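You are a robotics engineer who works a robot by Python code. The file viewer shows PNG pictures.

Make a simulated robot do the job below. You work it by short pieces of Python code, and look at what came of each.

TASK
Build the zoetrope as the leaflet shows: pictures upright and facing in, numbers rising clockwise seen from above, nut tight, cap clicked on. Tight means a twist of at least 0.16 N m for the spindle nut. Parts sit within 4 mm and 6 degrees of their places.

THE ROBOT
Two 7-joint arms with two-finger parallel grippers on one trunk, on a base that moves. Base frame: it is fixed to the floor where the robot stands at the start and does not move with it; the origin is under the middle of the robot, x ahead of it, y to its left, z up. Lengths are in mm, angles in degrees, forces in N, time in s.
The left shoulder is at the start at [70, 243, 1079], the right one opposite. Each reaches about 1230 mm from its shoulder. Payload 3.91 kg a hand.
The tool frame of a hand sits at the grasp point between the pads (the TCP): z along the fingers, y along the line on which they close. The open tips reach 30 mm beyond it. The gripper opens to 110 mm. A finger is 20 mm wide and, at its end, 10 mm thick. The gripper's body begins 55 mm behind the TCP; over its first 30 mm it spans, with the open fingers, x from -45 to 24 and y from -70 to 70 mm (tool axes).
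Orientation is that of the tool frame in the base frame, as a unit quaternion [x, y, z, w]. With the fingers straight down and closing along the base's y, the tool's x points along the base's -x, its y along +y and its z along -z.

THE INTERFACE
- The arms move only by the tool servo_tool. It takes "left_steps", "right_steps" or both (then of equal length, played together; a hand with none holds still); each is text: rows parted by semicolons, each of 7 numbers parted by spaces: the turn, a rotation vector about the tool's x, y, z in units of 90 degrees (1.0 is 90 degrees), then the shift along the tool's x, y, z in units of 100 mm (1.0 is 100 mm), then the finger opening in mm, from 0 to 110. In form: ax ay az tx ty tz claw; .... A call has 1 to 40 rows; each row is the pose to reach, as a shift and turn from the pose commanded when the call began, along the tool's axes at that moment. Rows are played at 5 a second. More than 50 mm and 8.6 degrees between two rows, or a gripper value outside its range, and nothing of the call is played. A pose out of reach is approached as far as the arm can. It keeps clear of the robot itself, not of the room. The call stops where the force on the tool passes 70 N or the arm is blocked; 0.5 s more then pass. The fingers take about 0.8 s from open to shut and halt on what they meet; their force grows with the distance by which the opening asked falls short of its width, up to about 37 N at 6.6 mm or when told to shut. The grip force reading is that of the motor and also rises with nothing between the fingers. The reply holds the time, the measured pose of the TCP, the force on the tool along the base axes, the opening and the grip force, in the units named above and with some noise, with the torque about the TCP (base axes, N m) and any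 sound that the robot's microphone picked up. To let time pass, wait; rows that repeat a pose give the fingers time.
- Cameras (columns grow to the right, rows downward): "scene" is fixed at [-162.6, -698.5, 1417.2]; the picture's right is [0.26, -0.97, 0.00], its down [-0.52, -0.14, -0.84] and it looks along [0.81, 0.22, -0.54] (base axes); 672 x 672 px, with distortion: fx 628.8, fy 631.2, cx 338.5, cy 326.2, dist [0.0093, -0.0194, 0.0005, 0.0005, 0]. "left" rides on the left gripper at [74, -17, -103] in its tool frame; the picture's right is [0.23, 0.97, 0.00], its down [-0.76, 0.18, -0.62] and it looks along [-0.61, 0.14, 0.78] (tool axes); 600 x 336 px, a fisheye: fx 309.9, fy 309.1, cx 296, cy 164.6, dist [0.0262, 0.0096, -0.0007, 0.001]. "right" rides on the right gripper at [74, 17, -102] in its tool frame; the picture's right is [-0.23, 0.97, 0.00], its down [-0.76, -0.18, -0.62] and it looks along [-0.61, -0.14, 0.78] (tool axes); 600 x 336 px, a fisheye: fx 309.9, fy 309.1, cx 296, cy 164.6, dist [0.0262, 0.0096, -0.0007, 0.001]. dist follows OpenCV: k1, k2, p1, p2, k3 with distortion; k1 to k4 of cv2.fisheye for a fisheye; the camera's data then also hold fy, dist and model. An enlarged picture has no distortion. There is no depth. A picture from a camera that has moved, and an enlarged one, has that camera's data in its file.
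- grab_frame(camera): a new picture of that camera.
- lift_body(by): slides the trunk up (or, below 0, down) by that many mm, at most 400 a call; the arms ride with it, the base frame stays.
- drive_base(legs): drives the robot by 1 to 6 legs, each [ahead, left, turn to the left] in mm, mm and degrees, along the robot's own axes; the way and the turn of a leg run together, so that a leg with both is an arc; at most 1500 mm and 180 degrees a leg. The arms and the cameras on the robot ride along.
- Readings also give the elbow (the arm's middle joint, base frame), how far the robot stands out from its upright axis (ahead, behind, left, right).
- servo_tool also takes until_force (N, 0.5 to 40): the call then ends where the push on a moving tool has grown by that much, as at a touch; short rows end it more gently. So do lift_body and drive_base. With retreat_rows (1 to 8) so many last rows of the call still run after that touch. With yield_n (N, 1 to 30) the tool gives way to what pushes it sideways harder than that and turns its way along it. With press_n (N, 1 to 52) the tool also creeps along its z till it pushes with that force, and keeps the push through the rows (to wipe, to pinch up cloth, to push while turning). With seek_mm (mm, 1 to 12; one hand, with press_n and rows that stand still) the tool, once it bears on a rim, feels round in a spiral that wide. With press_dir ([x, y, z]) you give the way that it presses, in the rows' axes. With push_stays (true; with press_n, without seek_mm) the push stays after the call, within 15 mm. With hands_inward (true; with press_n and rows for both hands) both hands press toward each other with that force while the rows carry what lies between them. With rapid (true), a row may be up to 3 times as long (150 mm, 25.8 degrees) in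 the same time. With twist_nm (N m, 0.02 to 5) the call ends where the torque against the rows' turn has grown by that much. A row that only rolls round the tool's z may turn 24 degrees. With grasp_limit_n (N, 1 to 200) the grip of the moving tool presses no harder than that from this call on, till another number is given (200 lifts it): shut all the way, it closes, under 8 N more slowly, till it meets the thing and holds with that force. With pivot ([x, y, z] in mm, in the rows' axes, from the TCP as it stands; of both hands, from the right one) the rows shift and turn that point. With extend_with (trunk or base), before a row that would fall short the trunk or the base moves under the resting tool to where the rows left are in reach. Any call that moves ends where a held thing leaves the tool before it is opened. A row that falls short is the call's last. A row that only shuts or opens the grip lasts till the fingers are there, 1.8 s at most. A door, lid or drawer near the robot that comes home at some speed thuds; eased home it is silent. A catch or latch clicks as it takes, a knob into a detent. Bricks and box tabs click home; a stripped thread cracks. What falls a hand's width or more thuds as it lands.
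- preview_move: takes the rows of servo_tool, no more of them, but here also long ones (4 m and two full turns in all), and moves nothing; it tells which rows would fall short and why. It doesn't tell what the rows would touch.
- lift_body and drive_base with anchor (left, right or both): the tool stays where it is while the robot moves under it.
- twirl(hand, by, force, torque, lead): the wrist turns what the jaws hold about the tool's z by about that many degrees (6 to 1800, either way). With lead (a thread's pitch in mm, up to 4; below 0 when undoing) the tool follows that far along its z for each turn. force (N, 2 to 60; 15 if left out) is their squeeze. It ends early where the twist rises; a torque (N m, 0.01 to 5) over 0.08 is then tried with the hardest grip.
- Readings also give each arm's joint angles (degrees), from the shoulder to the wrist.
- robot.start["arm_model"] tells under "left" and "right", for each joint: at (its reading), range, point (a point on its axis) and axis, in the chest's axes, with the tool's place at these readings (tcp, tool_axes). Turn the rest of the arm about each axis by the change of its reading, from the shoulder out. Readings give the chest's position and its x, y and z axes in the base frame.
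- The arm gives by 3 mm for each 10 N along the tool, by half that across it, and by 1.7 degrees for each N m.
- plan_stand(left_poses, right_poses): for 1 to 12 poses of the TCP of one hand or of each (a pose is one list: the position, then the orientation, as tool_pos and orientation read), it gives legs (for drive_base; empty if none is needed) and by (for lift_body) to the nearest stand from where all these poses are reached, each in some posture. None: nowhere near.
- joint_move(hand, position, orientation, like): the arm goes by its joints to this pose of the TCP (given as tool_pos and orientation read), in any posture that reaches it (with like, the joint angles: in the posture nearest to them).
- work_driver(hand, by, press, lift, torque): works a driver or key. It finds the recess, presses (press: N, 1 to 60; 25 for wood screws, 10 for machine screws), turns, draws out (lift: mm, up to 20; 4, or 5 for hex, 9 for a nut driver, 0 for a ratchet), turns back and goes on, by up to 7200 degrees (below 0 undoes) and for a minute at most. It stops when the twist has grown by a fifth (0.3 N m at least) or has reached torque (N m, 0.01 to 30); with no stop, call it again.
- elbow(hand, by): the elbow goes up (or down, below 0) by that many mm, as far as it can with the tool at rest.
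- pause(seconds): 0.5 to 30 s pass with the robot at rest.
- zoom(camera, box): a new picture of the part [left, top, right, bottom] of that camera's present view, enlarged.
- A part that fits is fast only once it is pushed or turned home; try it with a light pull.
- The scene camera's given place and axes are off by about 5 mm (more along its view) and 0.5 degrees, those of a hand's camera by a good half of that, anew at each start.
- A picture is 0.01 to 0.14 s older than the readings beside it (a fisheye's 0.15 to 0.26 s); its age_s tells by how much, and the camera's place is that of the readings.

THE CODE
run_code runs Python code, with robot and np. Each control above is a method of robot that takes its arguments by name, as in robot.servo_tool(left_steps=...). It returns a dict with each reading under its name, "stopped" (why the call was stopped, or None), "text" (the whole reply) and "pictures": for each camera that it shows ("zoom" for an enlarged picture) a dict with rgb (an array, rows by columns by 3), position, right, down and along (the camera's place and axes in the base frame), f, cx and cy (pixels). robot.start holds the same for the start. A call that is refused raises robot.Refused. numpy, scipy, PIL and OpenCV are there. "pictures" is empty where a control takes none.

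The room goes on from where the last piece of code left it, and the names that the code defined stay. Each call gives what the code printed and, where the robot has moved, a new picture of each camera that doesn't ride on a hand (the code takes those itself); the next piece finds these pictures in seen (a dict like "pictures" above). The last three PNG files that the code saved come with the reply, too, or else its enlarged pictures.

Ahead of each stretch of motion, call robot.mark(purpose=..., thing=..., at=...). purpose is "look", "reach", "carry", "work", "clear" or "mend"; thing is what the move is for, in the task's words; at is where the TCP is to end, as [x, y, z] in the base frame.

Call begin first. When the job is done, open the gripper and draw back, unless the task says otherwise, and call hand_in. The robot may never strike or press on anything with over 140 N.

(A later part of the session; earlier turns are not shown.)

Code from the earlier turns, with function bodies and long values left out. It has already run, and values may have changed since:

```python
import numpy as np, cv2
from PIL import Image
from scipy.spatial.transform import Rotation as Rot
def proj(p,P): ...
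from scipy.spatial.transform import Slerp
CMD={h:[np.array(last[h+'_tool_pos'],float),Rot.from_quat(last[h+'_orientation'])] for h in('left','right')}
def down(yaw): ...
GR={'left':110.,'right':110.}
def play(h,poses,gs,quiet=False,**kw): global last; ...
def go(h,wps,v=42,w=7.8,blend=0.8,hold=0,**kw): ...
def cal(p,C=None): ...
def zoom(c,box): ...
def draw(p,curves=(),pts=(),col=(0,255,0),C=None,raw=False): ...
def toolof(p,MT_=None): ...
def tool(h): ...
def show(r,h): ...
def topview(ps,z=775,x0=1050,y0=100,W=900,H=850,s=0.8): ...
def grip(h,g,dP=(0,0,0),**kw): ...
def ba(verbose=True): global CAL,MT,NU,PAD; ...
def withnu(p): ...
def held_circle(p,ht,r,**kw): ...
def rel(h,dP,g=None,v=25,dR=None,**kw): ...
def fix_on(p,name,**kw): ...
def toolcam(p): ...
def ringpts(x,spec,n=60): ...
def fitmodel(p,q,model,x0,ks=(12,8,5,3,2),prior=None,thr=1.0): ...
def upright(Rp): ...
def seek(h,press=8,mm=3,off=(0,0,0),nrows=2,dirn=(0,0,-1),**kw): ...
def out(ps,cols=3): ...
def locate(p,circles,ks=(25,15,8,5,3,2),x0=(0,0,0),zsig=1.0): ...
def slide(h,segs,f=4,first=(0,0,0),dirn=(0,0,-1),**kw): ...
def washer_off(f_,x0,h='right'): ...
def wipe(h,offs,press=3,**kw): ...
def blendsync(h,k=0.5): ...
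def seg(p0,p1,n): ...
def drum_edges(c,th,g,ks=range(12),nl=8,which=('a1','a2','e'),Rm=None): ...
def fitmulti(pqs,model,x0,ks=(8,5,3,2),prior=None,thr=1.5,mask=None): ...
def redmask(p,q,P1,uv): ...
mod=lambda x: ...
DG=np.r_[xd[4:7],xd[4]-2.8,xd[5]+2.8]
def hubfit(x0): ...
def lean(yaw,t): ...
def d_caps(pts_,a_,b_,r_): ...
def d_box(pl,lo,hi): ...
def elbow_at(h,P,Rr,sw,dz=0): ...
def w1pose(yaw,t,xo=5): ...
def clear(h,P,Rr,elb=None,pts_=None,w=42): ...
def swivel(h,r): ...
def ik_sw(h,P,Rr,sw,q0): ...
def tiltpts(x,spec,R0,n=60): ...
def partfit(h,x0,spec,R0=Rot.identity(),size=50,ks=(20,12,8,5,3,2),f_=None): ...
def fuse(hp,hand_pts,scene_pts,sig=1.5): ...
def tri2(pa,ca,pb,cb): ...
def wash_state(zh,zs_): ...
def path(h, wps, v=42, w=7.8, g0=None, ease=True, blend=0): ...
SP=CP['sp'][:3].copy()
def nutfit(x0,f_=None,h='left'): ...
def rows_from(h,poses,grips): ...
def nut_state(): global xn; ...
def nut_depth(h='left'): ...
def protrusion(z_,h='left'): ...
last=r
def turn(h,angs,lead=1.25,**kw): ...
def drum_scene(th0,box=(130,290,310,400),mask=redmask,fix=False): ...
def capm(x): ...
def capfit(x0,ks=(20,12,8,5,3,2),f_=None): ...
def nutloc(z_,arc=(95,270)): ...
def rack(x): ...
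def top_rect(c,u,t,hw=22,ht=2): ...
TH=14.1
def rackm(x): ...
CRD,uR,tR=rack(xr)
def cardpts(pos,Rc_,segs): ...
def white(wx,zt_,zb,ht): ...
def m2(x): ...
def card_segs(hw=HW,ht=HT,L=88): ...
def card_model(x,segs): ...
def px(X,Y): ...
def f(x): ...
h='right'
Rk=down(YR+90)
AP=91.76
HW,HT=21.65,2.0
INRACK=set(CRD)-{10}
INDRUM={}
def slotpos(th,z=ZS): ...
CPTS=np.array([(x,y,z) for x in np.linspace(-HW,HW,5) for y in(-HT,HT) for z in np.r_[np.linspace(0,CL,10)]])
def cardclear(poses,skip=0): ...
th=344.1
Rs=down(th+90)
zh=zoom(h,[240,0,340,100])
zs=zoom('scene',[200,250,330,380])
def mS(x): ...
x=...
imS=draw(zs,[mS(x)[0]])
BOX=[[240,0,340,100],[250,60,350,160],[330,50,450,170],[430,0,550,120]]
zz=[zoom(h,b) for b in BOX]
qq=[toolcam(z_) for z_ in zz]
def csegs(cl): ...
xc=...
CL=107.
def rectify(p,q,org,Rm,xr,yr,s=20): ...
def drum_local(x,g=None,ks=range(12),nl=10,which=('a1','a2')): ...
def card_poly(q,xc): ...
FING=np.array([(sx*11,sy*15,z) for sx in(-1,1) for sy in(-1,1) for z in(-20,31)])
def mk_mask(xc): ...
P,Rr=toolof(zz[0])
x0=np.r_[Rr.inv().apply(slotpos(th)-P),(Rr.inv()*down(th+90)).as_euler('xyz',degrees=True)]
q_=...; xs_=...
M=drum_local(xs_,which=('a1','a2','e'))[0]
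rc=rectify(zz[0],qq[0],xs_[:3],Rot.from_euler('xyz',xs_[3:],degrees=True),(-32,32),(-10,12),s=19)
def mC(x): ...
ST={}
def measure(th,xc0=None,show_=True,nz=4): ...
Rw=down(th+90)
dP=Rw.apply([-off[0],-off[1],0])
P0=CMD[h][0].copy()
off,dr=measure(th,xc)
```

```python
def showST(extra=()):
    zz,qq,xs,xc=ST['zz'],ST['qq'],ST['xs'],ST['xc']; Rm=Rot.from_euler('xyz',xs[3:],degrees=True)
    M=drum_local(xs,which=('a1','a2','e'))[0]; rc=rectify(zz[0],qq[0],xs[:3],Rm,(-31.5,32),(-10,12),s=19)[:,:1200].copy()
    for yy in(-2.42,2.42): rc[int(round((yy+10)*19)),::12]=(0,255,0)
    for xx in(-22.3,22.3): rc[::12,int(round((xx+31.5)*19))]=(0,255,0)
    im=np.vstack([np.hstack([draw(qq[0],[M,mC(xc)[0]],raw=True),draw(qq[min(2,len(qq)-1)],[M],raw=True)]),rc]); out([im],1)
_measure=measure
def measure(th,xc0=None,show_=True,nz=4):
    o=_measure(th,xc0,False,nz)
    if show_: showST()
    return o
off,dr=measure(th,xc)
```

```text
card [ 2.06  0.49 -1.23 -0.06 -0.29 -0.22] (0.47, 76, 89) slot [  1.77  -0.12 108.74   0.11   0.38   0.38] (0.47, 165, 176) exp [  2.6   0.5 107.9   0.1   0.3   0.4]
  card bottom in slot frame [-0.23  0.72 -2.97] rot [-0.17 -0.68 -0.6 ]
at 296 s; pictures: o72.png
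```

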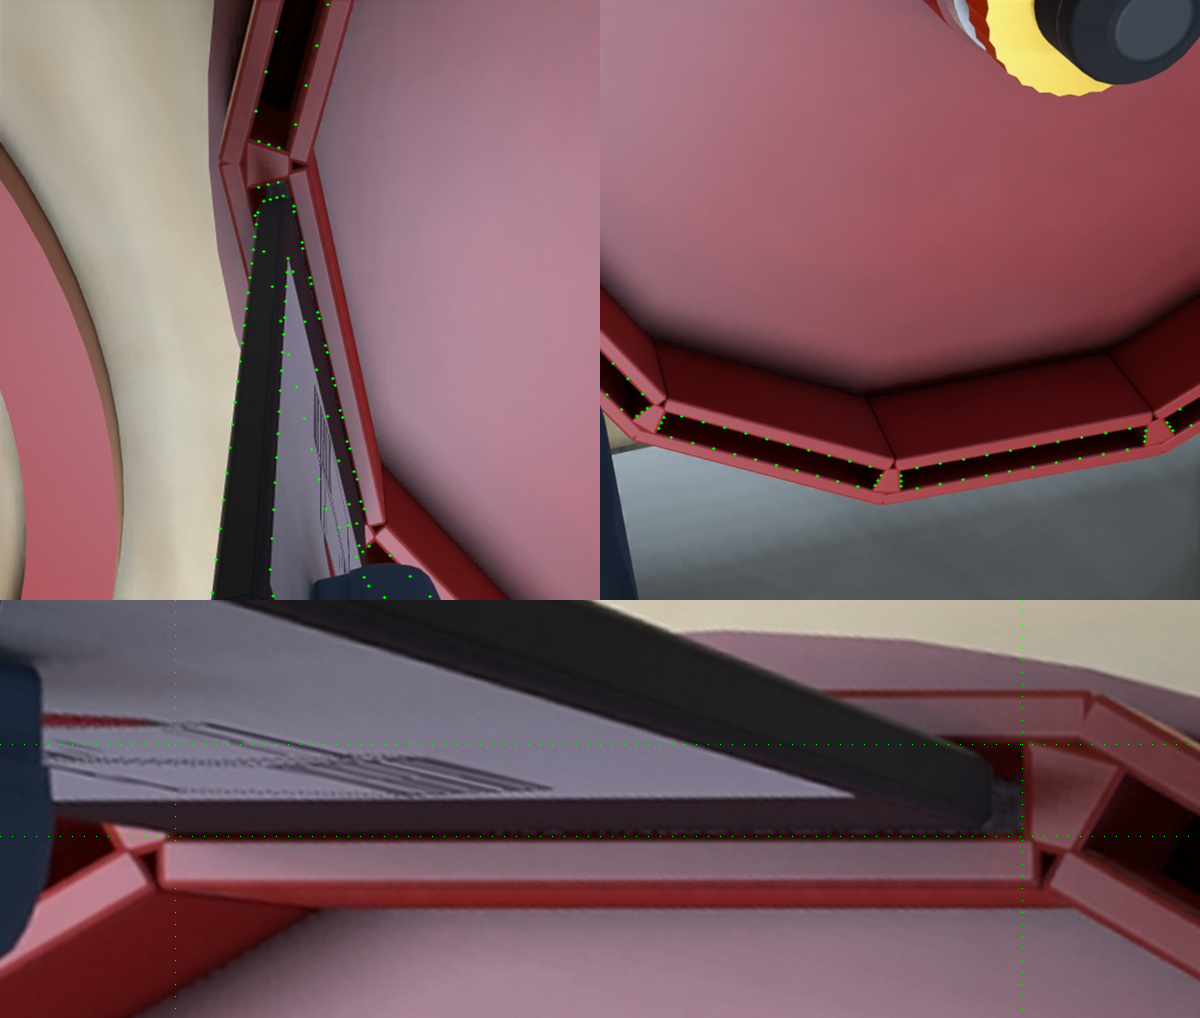

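```python
xc10=xc.copy()
first=Rw.apply([0.3,-0.45,0])
r=slide(h,[(5,1),(16,4),(7,1.2)],f=3,first=first)
z1=zoom(h,BOX[0]); zs=zoom('scene',[200,250,330,380]); out([z1,zs],2)
```

```text
went 1.7 of 28.0 right t 297.7 pos [ 637.09 -356.81  976.38] err [-0.04 -1.19  0.38] roterr [ 0.28 -0.02  0.37] F [0.1, 0.5, 0.7]  T [-0.01, -0.06, 0.01] w 2.9 gf 37.0 stop stopped in row 4 (right hand): the force on the tool changed by as much as was asked; the
at 298 s; pictures: scene, o73.png
```

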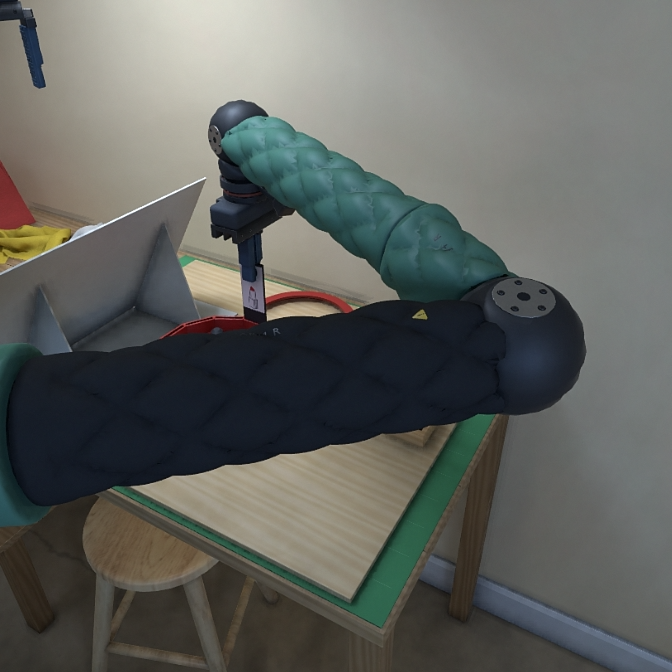

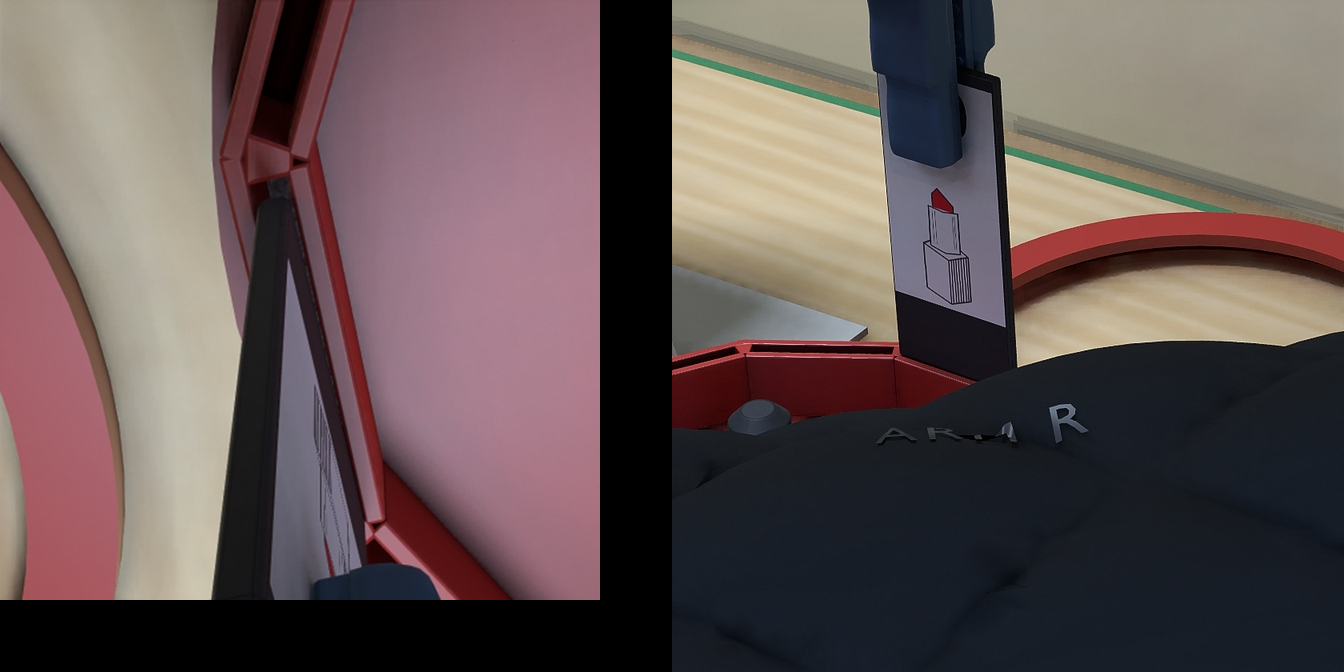

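```python
def mslot(th,xc,nz=4,show_=True):
    zz=[zoom(h,b) for b in BOX[:nz]]; qq=[toolcam(z_) for z_ in zz]
    P,Rr=toolof(zz[0]); x0=np.r_[Rr.inv().apply(slotpos(th)-P),(Rr.inv()*down(th+90)).as_euler('xyz',degrees=True)]
    xs,qs=fitmulti(list(zip(zz,qq)),lambda x:drum_local(x,which=('a1','a2','e')),x0,ks=(14,10,6,4,3),thr=1.5,mask=mk_mask(xc),prior=lambda y:np.r_[(y[3:5]-x0[3:5])/.2,(y[2]-x0[2])/1.])
    Rc=Rot.from_euler('xyz',xc[3:6],degrees=True); Rm=Rot.from_euler('xyz',xs[3:],degrees=True)
    off=Rm.inv().apply(xc[:3]+Rc.apply([0,0,CL])-xs[:3]); dr=(Rm.inv()*Rc).as_rotvec(degrees=True)
    print('slot',xs.round(2),qs,'exp',x0.round(1)); print('  card bottom in slot frame',off.round(2),'rot',dr.round(2))
    ST.update(xc=xc[:6],xs=xs,off=off,dr=dr,zz=zz,qq=qq,Rw=Rr*Rm,tool=(P,Rr))
    if show_: showST()
    return off,dr
print(r['text'])
off,dr=mslot(th,xc10)
```

```text
time_s: 297.7
left_tool_pos: [548.8, -55.9, 1250.1]
left_orientation: [0.887, 0.462, 0.0, 0.001]
left_wrist_force: [-0.5, -1.2, 0.2]
left_torque: [-0.02, -0.03, 0.03]
left_width: 109.8
left_grip_force: 0.1
left_joint angles: [150.1, 21.0, -115.3, 109.6, -37.0, 77.6, 124.6]
left_elbow: [342.8, 406.0, 1521.0]
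right_tool_pos: [637.8, -357.0, 975.3]
right_orientation: [-0.604, 0.797, 0.004, 0.001]
right_wrist_force: [0.1, 0.5, 0.7]
right_torque: [-0.01, -0.06, 0.01]
right_width: 2.9
right_grip_force: 37.0
right_joint angles: [96.9, 67.9, -87.1, 120.9, 97.0, -96.4, -21.0]
right_elbow: [305.8, -730.8, 1110.1]
right joints allow a turn about the tool's z of: [190.0, -150.0]
trunk travel left (down, up): [-525.0, 415.0]
robot x, y, heading: [0.6, -0.4, -0.1]
stands out: [699.0, 270.0, 487.0, 818.0]
chest position: [8.7, -3.3, 1078.0]
chest axes: [[1.0, 0.0, -0.0076], [0.0, 1.0, 0.003], [0.0076, -0.003, 1.0]]
stopped in row 4 (right hand): the force on the tool changed by as much as was asked; the commanded pose now lies on the row's line, as far along as the tool got
slot [  2.2   -0.04 108.71  -0.99   0.55   0.64] (0.47, 168, 172) exp [  1.1   1.1 106.2   0.1   0.3   0.4]
  card bottom in slot frame [-0.66  0.46 -2.58] rot [ 0.95 -0.82 -0.37]
at 298 s; pictures: o74.png
```

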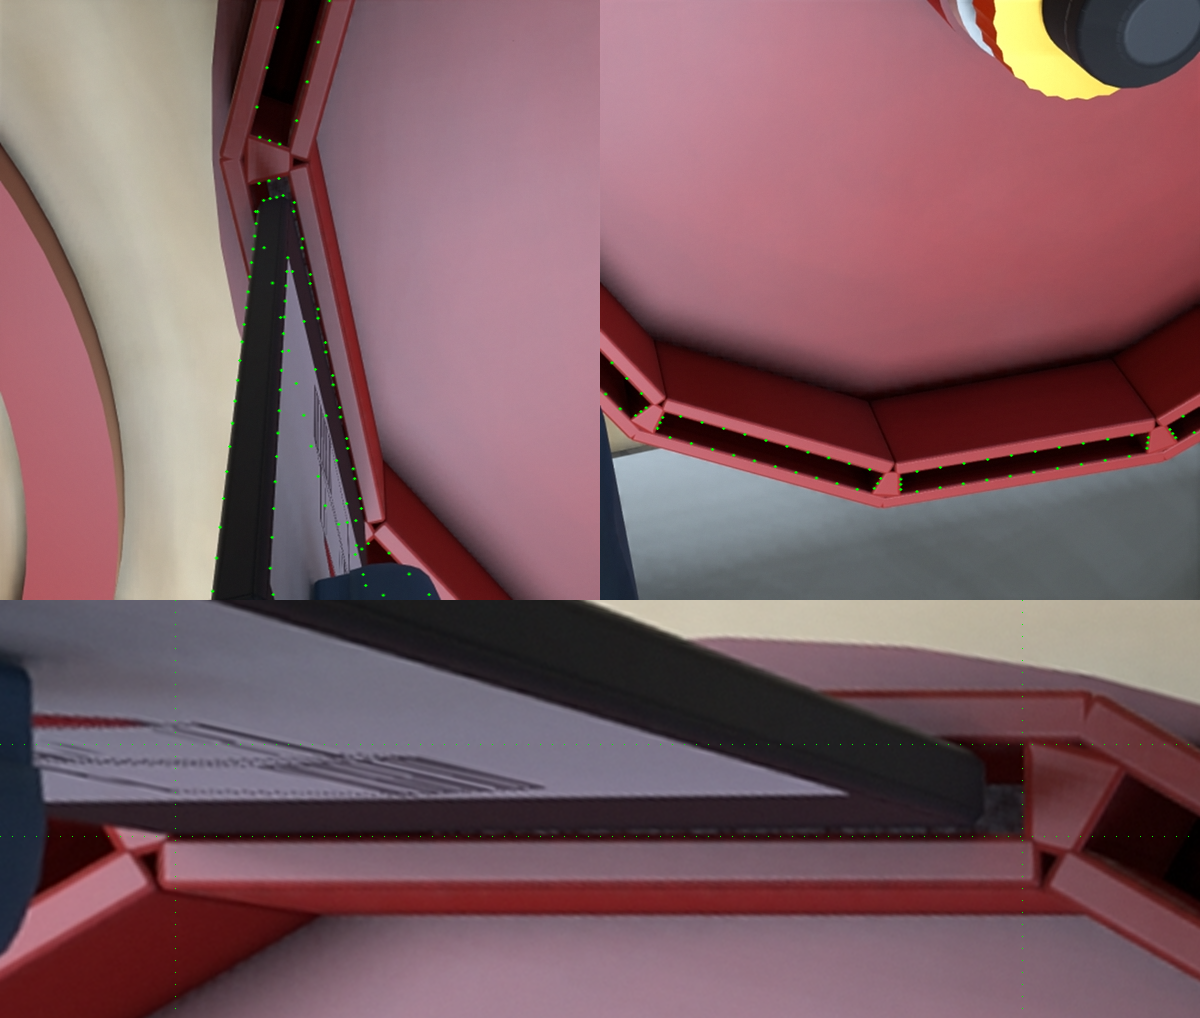

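```python
def csegs2(g):
    wx,hw,ht,zt_,zb,cl,ch=g
    return [((hw-ch,-ht,4),(hw-ch,-ht,cl-3),20),((wx,ht,6),(wx,ht,82),16),((-wx,ht,70),(-wx,ht,82),5),((-19,ht,zb),(19,ht,zb),8),
   ((-hw+3,ht,cl-ch),(hw-2,ht,cl-ch),10),((hw,-1.2,cl-ch),(hw,1.2,cl-ch),4),((12,ht,zt_),(20,ht,zt_),4),((12,-ht,ch),(20,-ht,ch),4)]
def m2(x): return cardpts(np.array(x[:3]),Rot.from_euler('xyz',x[3:6],degrees=True),csegs2(x[6:13]))
g0=np.array([21.3,22,2,3.9,84.3,107.8,.5])
x2,q_=fitmulti(list(zip(zz[:2],qq[:2])),m2,np.r_[1.2,.1,1.2,0,-.3,.2,g0],ks=(8,5,3,2),thr=.6,prior=lambda y:np.r_[y[1]/1.,y[3]/1,y[5]/1,(y[2]+y[11]-109)/.05,(y[6:13]-g0)/np.array([.5,.5,.3,.5,.4,.4,.1])]); print(x2.round(2),q_)
zs2=zoom('scene',[215,235,315,335]); P,Rr=tool(h)
def mS(x): return cardpts(P+np.array(x[:3]),Rr*Rot.from_euler('y',x[4],degrees=True),[((x[3],HT,6),(x[3],HT,82),14),((-x[3],HT,30),(-x[3],HT,82),12),((-19,HT,x[5]),(19,HT,x[5]),10),((13,HT,3.9),(20,HT,3.9),5),((13,-1.5,0),(20,-1.5,0),5),((x[6],-1.5,5),(x[6],-1.5,100),14),((-x[6]+.5,2,86),(-x[6]+.5,2,102),6)])
x,q_=fitmodel(zs2,cal(zs2),mS,[0,-1,-1,21,0,84,22],ks=(8,5,3,2),prior=lambda y:np.array([(np.array(y[:3])@cal(zs2)['along'])/.3])); print('scene card',x,q_)
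out([draw(qq[0],[m2(x2)[0]],raw=True),draw(qq[1],[m2(x2)[0]],raw=True),draw(zs2,[mS(x)[0]])],3)
```

```text
[  1.87   0.1    1.25  -0.01  -0.37   0.09  20.06  21.27   1.95   3.87  85.41 107.75   0.5 ] (0.27, 94, 98)
scene card [-0.37  0.06 -0.52 21.17 -0.33 84.07 21.86] (0.3, 64, 66)
at 298 s; pictures: o75.png
```

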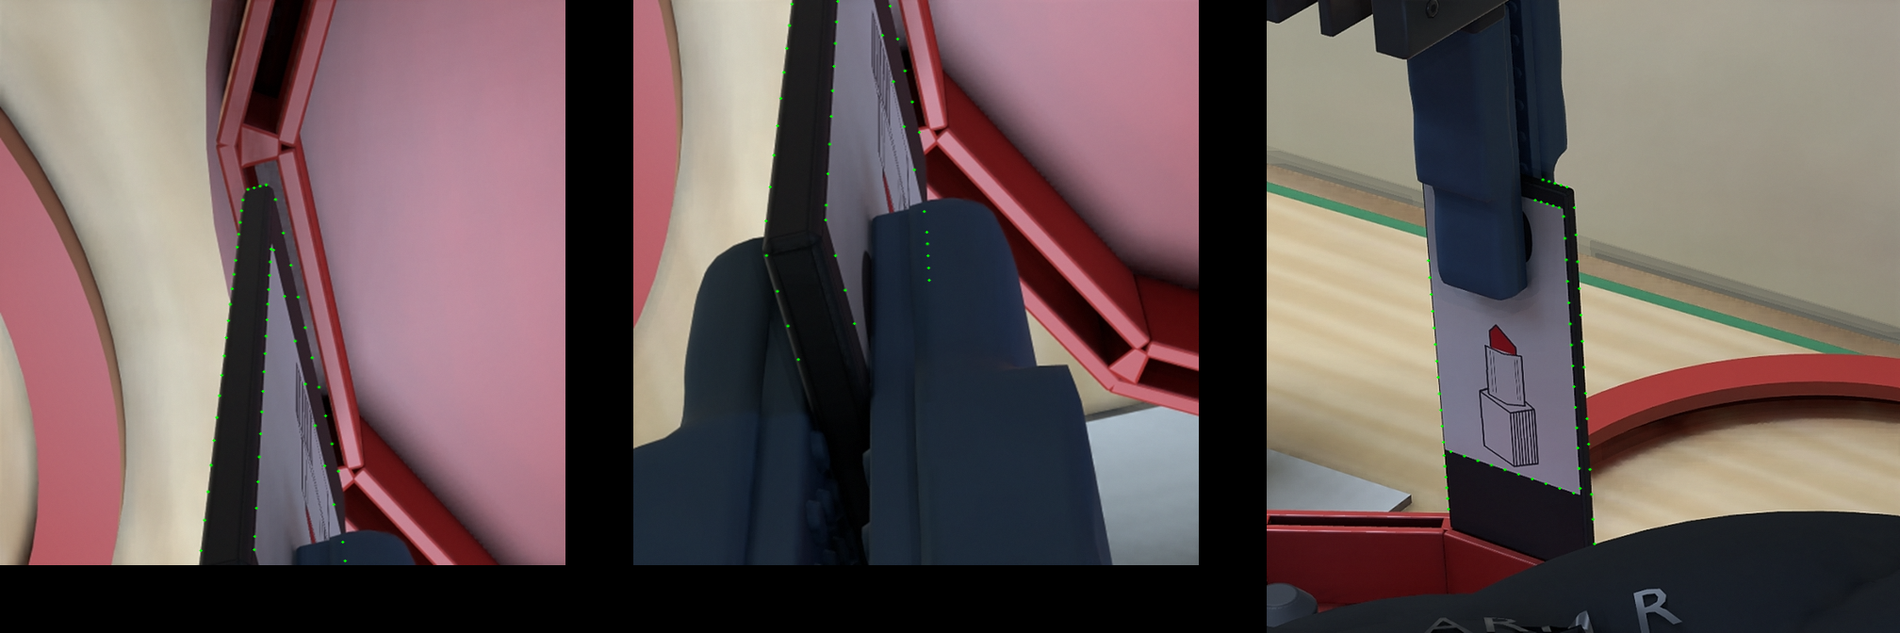

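```python
def cpath(Ct,rows,Rw):
    """rows: (dx,dy,dz,tilt) of the card's leading corner in the slot's axes, from the commanded pose"""
    P,Rr=CMD[h]; C0=P+Rr.apply(Ct); o=[]
    for dx,dy,dz,t in rows:
        R2=Rr*Rot.from_euler('y',-t,degrees=True); o.append((C0+Rw.apply([dx,dy,dz])-R2.apply(Ct),R2))
    return o
def cplay(Ct,rows,Rw,f=4,**kw):
    po=cpath(Ct,rows,Rw); P0,R0=CMD[h]; z0=last[h+'_tool_pos'][2]
    r=play(h,po,[GR[h]]*len(po),until_force=f,quiet=True,**kw) if f else play(h,po,[GR[h]]*len(po),quiet=True,**kw)
    went=z0-r[h+'_tool_pos'][2]; r['went']=went
    if r['stopped']:
        allp=[(P0,R0)]+po; zs_=np.array([P0[2]-p[0][2] for p in allp]); k=int(re.search(r'row (\d+)',r['stopped']).group(1))
        cand=[(abs(np.interp(s,np.arange(len(allp)),zs_)-went)+.05*abs(s-(k-1)),s) for s in np.arange(max(k-4,0),k+.01,.05)]; s=min(cand)[1]; i=min(int(s),len(allp)-2); a=s-i
        CMD[h]=[allp[i][0]*(1-a)+allp[i+1][0]*a,Slerp([0,1],Rot.concatenate([allp[i][1],allp[i+1][1]]))(min(a,1))]
    print('went %.1f of %.1f'%(went,P0[2]-po[-1][0][2]),end=' '); r2=dict(r); r2['stopped']=(r['stopped'] or '')[:40]; r2['text']='\n'.join(l for l in r['text'].split('\n') if not l.startswith('stopped')); show(r2,h)
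    return r
import re
Ct=np.array([22.5,0.1,109.2])
rows=[(0,0,0,1.2),(.6,0,0,2.4),(2,0,0,2.4),(2.6,0,.5,2.4),(2.6,0,1.5,2.4),(2.6,0,2.5,2.4),(2.6,0,3.7,2.2),(2.5,0,5.2,1.6),(2.3,0,7.5,.8),(2.1,0,10.5,0),(2,0,13.5,-.6),(2,0,16.5,-.6)]+[(2,0,z_,-.6) for z_ in np.arange(18,26,1.3)]
r=cplay(Ct,rows,Rw,f=4)
off,dr=mslot(th,xc10)
```

```text
went 21.1 of 26.0 right t 301.9 pos [ 636.24 -355.57  956.01] err [-0.66  0.87  1.11] roterr [ 0.36 -0.03  0.11] F [0.0, 1.3, -0.4]  T [0.04, 0.02, 0.01] w 2.9 gf 36.7 stop stopped in row 18 (right hand): the forc 
slot [-4.22 -1.32 95.8  -3.01 -2.22 -1.35] (0.56, 86, 108) exp [ 1.2 -0.1 85.8  0.1 -0.2  0.1]
  card bottom in slot frame [ 6.09  1.29 10.19] rot [3.   1.91 1.67]
at 302 s; pictures: scene, o76.png
```

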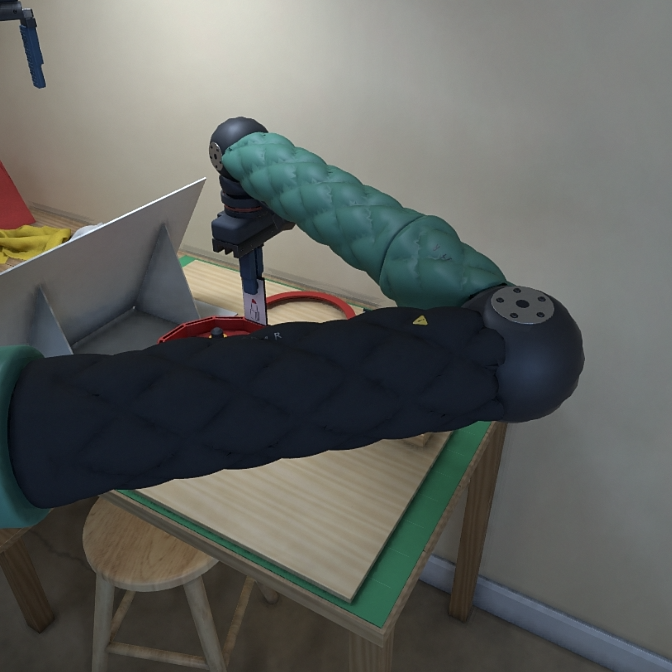

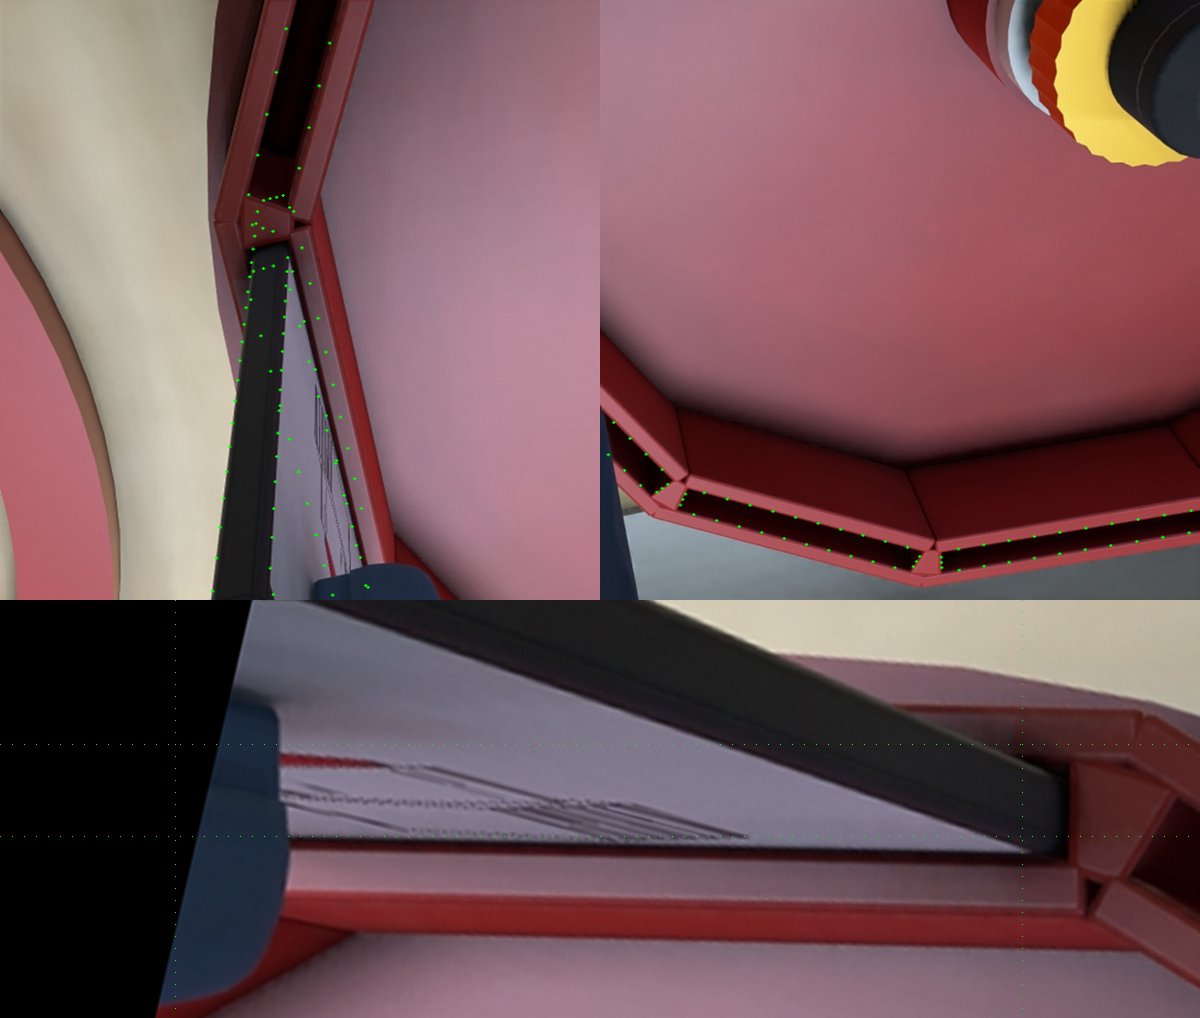

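```python
CL=107.8; HW=21.9
def fpts(w): return np.array([(x,s*y,z) for x in(-10,0,10) for s in(-1,1) for y,z in((w/2,30),(w/2+10,30),(w/2,15),(w/2+10,15),(w/2,0),(w/2+17,5),(w/2+17,-20),(w/2,-20))])
def obst(W,skip=()):
    d=[999]
    for k in INRACK:
        if k not in skip: d.append(d_box(Rk.inv().apply(W-CRD[k]-ROFF),[-HW,-3.5,0],[HW,3.5,CL]))
    for k,t_ in INDRUM.items():
        if k not in skip: d.append(d_box(down(t_+90).inv().apply(W-slotpos(t_,848+CL)),[-HW,-3,0],[HW,3,CL]))
    d.append(d_box(W-SP,[-20,-20,-60],[20,20,9])); return round(float(min(d)))
def handclear(po,w,skip=()): return [obst(P+Rr.apply(fpts(w)),skip) for P,Rr in po]
def cardclear(po,skip=()): return [obst(P+Rr.apply(CPTS+[0,0,1]),skip) for P,Rr in po]
ROFF=np.array([-2.6,-2.2,0.])
INDRUM[10]=344.1
def to_rack(k,Rp=None,up=1004,play_=True,w=22):
    Rp=Rp or Rk; P0,R0=CMD[h]; Pg=CRD[k]+ROFF+[0,0,0.3]
    wps=[(np.r_[P0[:2],up],R0,w,22),(np.r_[Pg[:2],945],Rp,w,46),(Pg,Rp,w,20)]
    po,gs=path(h,wps,blend=0.7); po=[(P0,R0)]+po; gs=[w]+gs
    print(len(po),'rows; clearance',handclear(po,w)); return po,gs,Pg
po,gs,Pg=to_rack(11)
robot.mark(purpose='clear',thing='card 10',at=po[3][0].tolist())
r=play(h,po[:1],gs[:1],quiet=True)
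robot.mark(purpose='reach',thing='card 11',at=Pg.tolist())
r=play(h,po[1:],gs[1:])
zk=[zoom(h,b) for b in BOX[:2]]; zs=zoom('scene',[140,250,310,420])
out(zk+[zs],3)
```

```text
13 rows; clearance [7, 7, 7, 14, 13, 53, 55, 43, 32, 16, 7, 7, 7]
right t 305.6 pos [ 554.19 -570.18  884.62] err [-0.49 -1.46 -1.15] roterr [ 0.15  0.16 -0.04] F [0.9, 0.8, 0.1]  T [-0.01, 0.01, -0.01] w 22.0 gf 0.1 stop None
at 306 s; pictures: scene, o77.png
```

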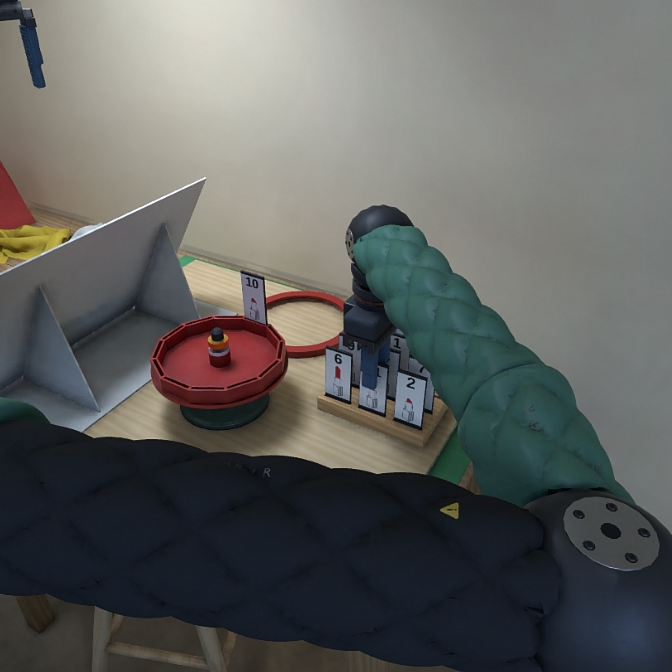

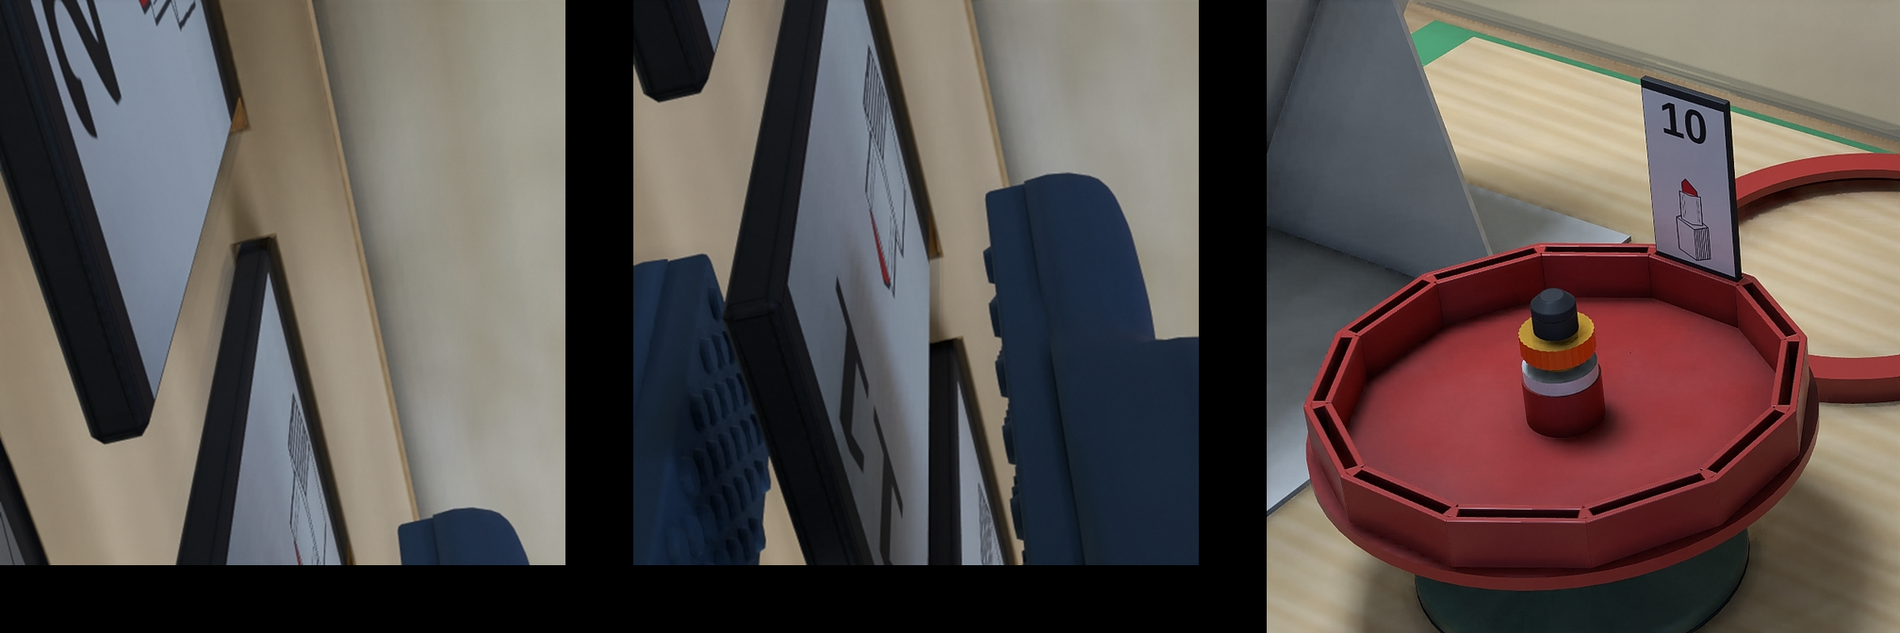

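```python
def csegs3(g,rack=False):
    wx,hw,ht,zt_,zb,cl,ch,wy,ch2=g
    s=[((hw-ch,-ht,4),(hw-ch,-ht,88 if rack else cl-3),20),((wx,wy,6),(wx,wy,82),16),((-19,wy,zb),(19,wy,zb),8),((12,wy,zt_),(20,wy,zt_),4),((12,-ht,ch),(20,-ht,ch),4)]
    if rack: s+=[((-hw+ch2,ht,10),(-hw+ch2,ht,55),8),((-5,wy,zt_),(10,wy,zt_),4),((-5,-ht,ch),(10,-ht,ch),4)]
    else: s+=[((-hw+3,ht,cl-ch),(hw-2,ht,cl-ch),10),((hw,-1.2,cl-ch),(hw,1.2,cl-ch),4)]
    return s
def cm(x,g,rack=False): return cardpts(np.array(x[:3]),Rot.from_euler('xyz',x[3:6],degrees=True),csegs3(g,rack))
g0=np.array([21.17,21.9,2,3.9,84.07,107.8,.5,2.1,.5]); sg=np.array([.1,.1,.2,.2,.15,.3,.15,.3,.3])
x3,q_=fitmulti(list(zip(zz[:2],qq[:2])),lambda x:cm(x,x[6:]),np.r_[1.2,.1,1.2,0,-.3,.2,g0],ks=(8,5,3,2),thr=.6,prior=lambda y:np.r_[y[1]/1.,y[3]/1,y[5]/1,(y[2]+y[11]-109)/.05,(y[6:]-g0)/sg*.5]); print(x3.round(2),q_)
G=x3[6:].copy()
qk=[toolcam(z_) for z_ in zk]
best=[]
for y0 in(-3,-1.5,0,1.5):
  for rx in(-1.5,0,1.5):
    xk,q_=fitmulti(list(zip(zk,qk)),lambda x:cm(x,G,True),[0,y0,0,rx,0,0],ks=(14,8,5,3,2),thr=.6,prior=lambda y:np.r_[y[2]/2.,y[4]/.5,y[5]/1]); best.append((q_[1],xk,q_))
best.sort(key=lambda b:-b[0]); xk=best[0][1]; print([(b[1].round(2).tolist(),b[2]) for b in best[:3]])
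Rc=Rot.from_euler('xyz',xk[3:],degrees=True); print('at slot',xk[:3]+Rc.apply([0,0,98]))
xd,zd=drum_scene(TH)
out([draw(qq[0],[cm(x3,G)[0]],raw=True),draw(qq[1],[cm(x3,G)[0]],raw=True)]+[draw(q_,[cm(xk,G,True)[0]],raw=True) for q_ in qk],2)
```

```text
[  0.85  -0.06   0.98  -0.1   -0.16   0.03  21.16  21.91   1.93   3.96  84.05 108.02   0.53   2.13   0.5 ] (0.28, 91, 94)
[([-1.44, -3.09, -2.38, -1.65, -0.09, -0.39], (0.29, 85, 85)), ([-0.42, -2.41, 3.93, -0.79, -1.89, -0.41], (0.39, 79, 83)), ([-0.15, -2.13, 7.98, -0.35, -2.76, -0.48], (0.45, 74, 80))]
at slot [-1.57 -0.27 95.58]
drum [ 547.27 -332.23   14.13] (0.32, 255, 255)
at 306 s; pictures: o78.png
```

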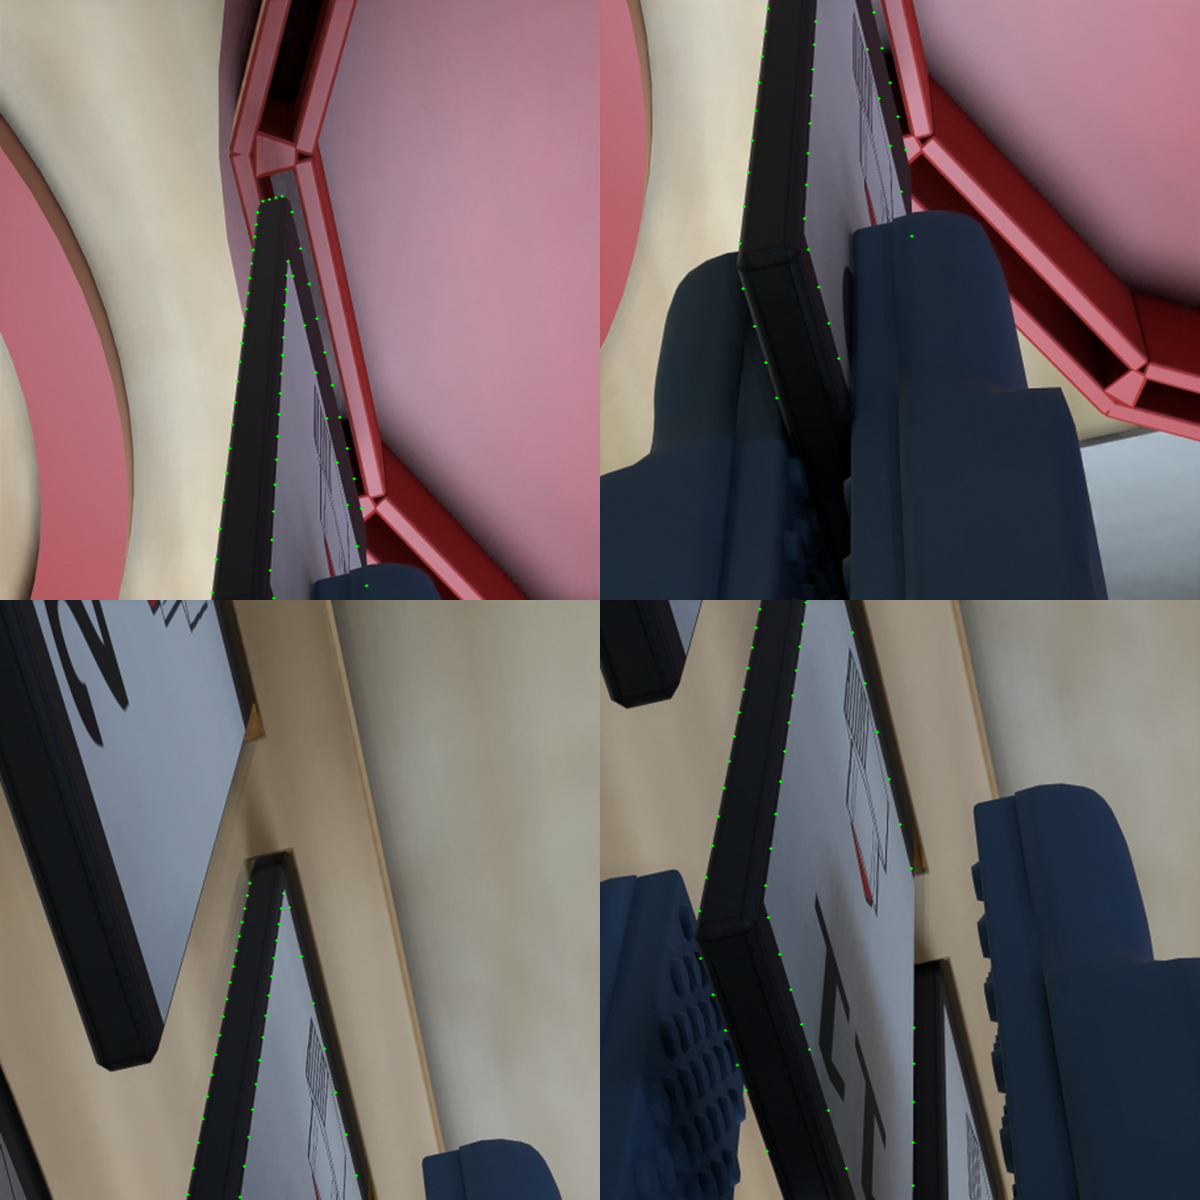

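```python
CL=108.; HT=1.95; SL=22.4; TILT=2.6
def rackfit(show_=False):
    zk=[zoom(h,b) for b in BOX[:2]]; qk=[toolcam(z_) for z_ in zk]; best=[]
    z0=tool(h)[0][2]-885.5
    for y0 in(-4.5,-3,-1.5,0,1.5):
      for rx in(-1.6,1.6):
       for x0 in(-1.5,1.5):
        xk,q_=fitmulti(list(zip(zk,qk)),lambda x:cm(x,G,True),[x0,y0+(rx>0)*3,z0,rx,0,0],ks=(14,8,5,3,2),thr=.6,prior=lambda y:np.r_[(y[2]-z0)/2.,y[4]/.5,y[5]/1]); best.append((q_[1]-20*q_[0],xk,q_))
    best.sort(key=lambda b:-b[0]); xk=best[0][1]; sl=xk[:3]+Rot.from_euler('xyz',xk[3:],degrees=True).apply([0,0,98])
    print('rack card',xk.round(2),best[0][2],'z0 %.1f'%z0,'at slot',sl.round(2))
    ST['rack_im']=[draw(q_,[cm(xk,G,True)[0]],raw=True) for q_ in qk]
    return xk,sl
def carry_path(th,Ct,high=False,via=(),xoff=1.5,zh=9,pre=(12,0),Rs=None,Rvia=None):
    P0,R0=CMD[h]; Rw=down(th+90); Rs=Rs or lean(th+90,TILT)
    Ph=slotpos(th)+Rw.apply([SL-.5+xoff,0,-zh])-Rs.apply(Ct); zt=(1078 if high else 1026)
    Ppre=Ph+Rw.apply([pre[0],pre[1],0]); Ppre[2]=zt
    wps=[(P0+[0,0,22],R0,0,13),(np.r_[P0[:2],1012],R0,0,36)]+list(via)+[(Ppre,Rs,0,40)]
    if high: wps+=[(Ph+Rw.apply([pre[0]*.5,pre[1]*.5,-30]),Rs,0,28)]
    wps+=[(Ph,Rs,0,15)]
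    po,gs=path(h,wps,blend=0.8); print(len(po),'rows; card clearance',cardclear(po)); return po,gs,Ph
sl=xk[:3]+Rc.apply([0,0,98]); zc=0.6*xk[2]+0.4*(-0.9)
robot.mark(purpose='reach',thing='card 11',at=CMD[h][0].tolist())
r=grip(h,0); INRACK.discard(11)
th=314.1; Ct=np.array([sl[0]+HW,0,zc+CL])
po,gs,Ph=carry_path(th,Ct)
```

```text
right t 306.4 pos [ 553.96 -570.36  884.76] err [-0.73 -1.64 -1.02] roterr [ 0.21  0.23 -0.03] F [0.7, 0.2, 0.1] [0.21, 0.24, 0.25] T [0.0, -0.02, -0.03] w 3.2 gf 37.0 stop None 
13 rows; card clearance [14, 14, 14, 14, 11, 19, 23, 27, 38, 18, 12, 8, 7]
at 306 s; pictures: scene
```

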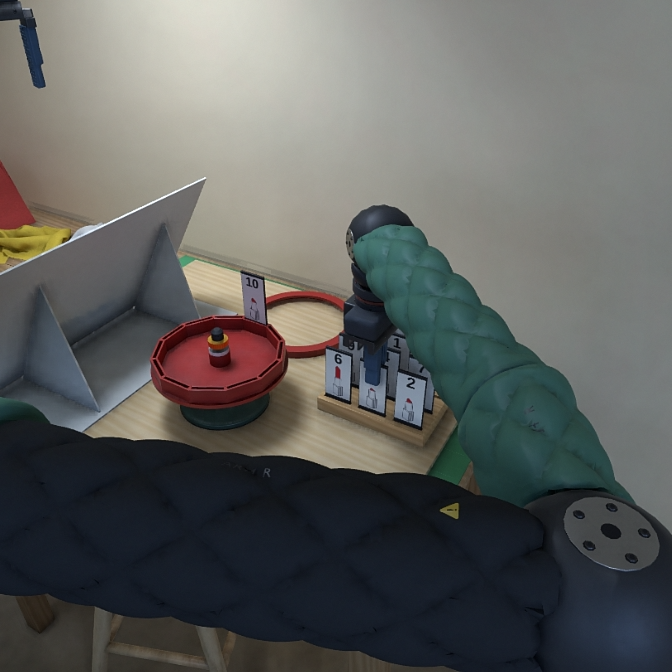

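```python
def dense(po,n=4):
    al=[tuple(CMD[h])]+list(po); o=[]
    for (a,Ra),(b,Rb) in zip(al,al[1:]):
        s_=Slerp([0,1],Rot.concatenate([Ra,Rb])); o.append([(a+(b-a)*t,s_(t)) for t in np.arange(1,n+1)/n])
    return o
def carry_path(th,Ct,high=False,via=(),xoff=1.5,zh=9,pre=(12,0),Rs=None,zl=1026):
    P0,R0=CMD[h]; Rw=down(th+90); Rs=Rs or lean(th+90,TILT)
    Ph=slotpos(th)+Rw.apply([SL-.5+xoff,0,-zh])-Rs.apply(Ct); zt=(1082 if high else 1026)
    Ppre=Ph+Rw.apply([pre[0],pre[1],0]); Ppre[2]=zt
    wps=[(P0+[0,0,22],R0,0,13),(np.r_[P0[:2],zl],R0,0,36)]+list(via)+[(Ppre,Rs,0,40)]
    if high: wps+=[(Ph+Rw.apply([pre[0]*.5,pre[1]*.5,-30]),Rs,0,28)]
    wps+=[(Ph,Rs,0,15)]
    po,gs=path(h,wps,blend=0.7); print(len(po),'rows; card clearance',[min(cardclear(d)) for d in dense(po)]); return po,gs,Ph
def mhover(th,x0c,show_=True,Rw0=None):
    zz=[zoom(h,b) for b in BOX]; qq=[toolcam(z_) for z_ in zz]; best=[]
    for dx in(-1,0,1):
        xc,qc=fitmulti(list(zip(zz[:2],qq[:2])),lambda x:cm(x,G),[x0c[0]+dx,0,x0c[1],0,0,0],ks=(10,8,5,3,2),thr=.6,prior=lambda y:np.array([y[1]/.5,y[3]/.5,y[5]/.3,(y[2]-x0c[1])/.7])); best.append((qc[1]-20*qc[0],xc,qc))
    best.sort(key=lambda b:-b[0]); _,xc,qc=best[0]; print('card',xc.round(2),qc)
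    return mslot(th,xc,show_=show_,zz=zz,Rw0=Rw0)
def mC(x): return cm(x,G)
def mslot(th,xc,show_=True,zz=None,Rw0=None):
    zz=zz or [zoom(h,b) for b in BOX]; qq=[toolcam(z_) for z_ in zz]
    P,Rr=toolof(zz[0]); x0=np.r_[Rr.inv().apply(slotpos(th)-P),(Rr.inv()*down(th+90)).as_euler('xyz',degrees=True)]; best=[]
    def mask(p,q,P1,uv):
        ok=mk_mask(xc)(p,q,P1,uv)
        for k,t_ in INDRUM.items():
            C=np.array([(sx*(HW+1),sy*(HT+2.5),z) for sx in(-1,1) for sy in(-1,1) for z in(0,CL-21)])
            W=Rr.inv().apply(slotpos(t_,848+CL)+down(t_+90).apply(C)-P)
            if ((W-q['position'])@q['along']).min()<15: continue
            poly=cv2.convexHull(proj(q,W).astype(np.float32)); ok&=np.array([cv2.pointPolygonTest(poly,(float(u),float(v)),True)<-4 for u,v in uv])
        return ok
    for d in([0,0,0],[0,1.2,0],[0,-1.2,0],[1.5,0,0],[-1.5,0,0]):
        xs,qs=fitmulti(list(zip(zz,qq)),lambda x:drum_local(x,which=('a1','a2','e')),x0+np.r_[d,0,0,0],ks=(12,8,6,4,3),thr=1.5,mask=mask,prior=lambda y:np.r_[(y[3:5]-x0[3:5])/.3,(y[2]-x0[2])/1.]); best.append((qs[1]-40*qs[0],xs,qs))
    best.sort(key=lambda b:-b[0]); _,xs,qs=best[0]
    Rc=Rot.from_euler('xyz',xc[3:6],degrees=True); Rm=Rot.from_euler('xyz',xs[3:],degrees=True)
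    Ct=xc[:3]+Rc.apply([HW,0,CL]); off=Rm.inv().apply(Ct-xs[:3])-[SL,0,0]; dr=(Rm.inv()*Rc).as_rotvec(degrees=True)
    print('slot',xs.round(2),qs,'exp',x0.round(1)); print('  corner from slot end',off.round(2),'rot',dr.round(2))
    ST.update(xc=xc[:6],xs=xs,off=off,dr=dr,zz=zz,qq=qq,Rw=Rr*Rm,tool=(P,Rr),Ct=Ct)
    if show_: showST()
    return off,dr
po,gs,Ph=carry_path(th,Ct)
robot.mark(purpose='carry',thing='card 11',at=slotpos(th,848+CL).tolist())
r=play(h,po,gs); print(r['right_joint angles'],r['right_elbow'])
off,dr=mhover(th,(sl[0],zc))
```

```text
14 rows; card clearance [14, 14, 14, 14, 14, 13, 26, 31, 31, 32, 16, 12, 8, 7]
right t 309.5 pos [ 606.64 -403.54  986.07] err [ 0.91 -0.19 -0.15] roterr [0.4  0.09 0.31] F [-0.2, 0.5, 0.5]  T [0.0, 0.02, -0.02] w 3.2 gf 37.4 stop None 
[95.7, 75.2, -84.1, 123.6, 97.3, -95.6, 4.6] [243.3, -755.0, 1103.4]
card [-1.76 -0.05 -1.85 -0.1  -0.02 -0.  ] (0.37, 84, 90)
slot [ -2.86  -0.57 118.92   0.34   2.82   0.27] (0.43, 166, 173) exp [ -1.7   0.  116.1   0.4   2.8   0.3]
  corner from slot end [  1.17   0.53 -11.62] rot [-0.43 -2.84 -0.27]
at 310 s; pictures: scene, o79.png
```

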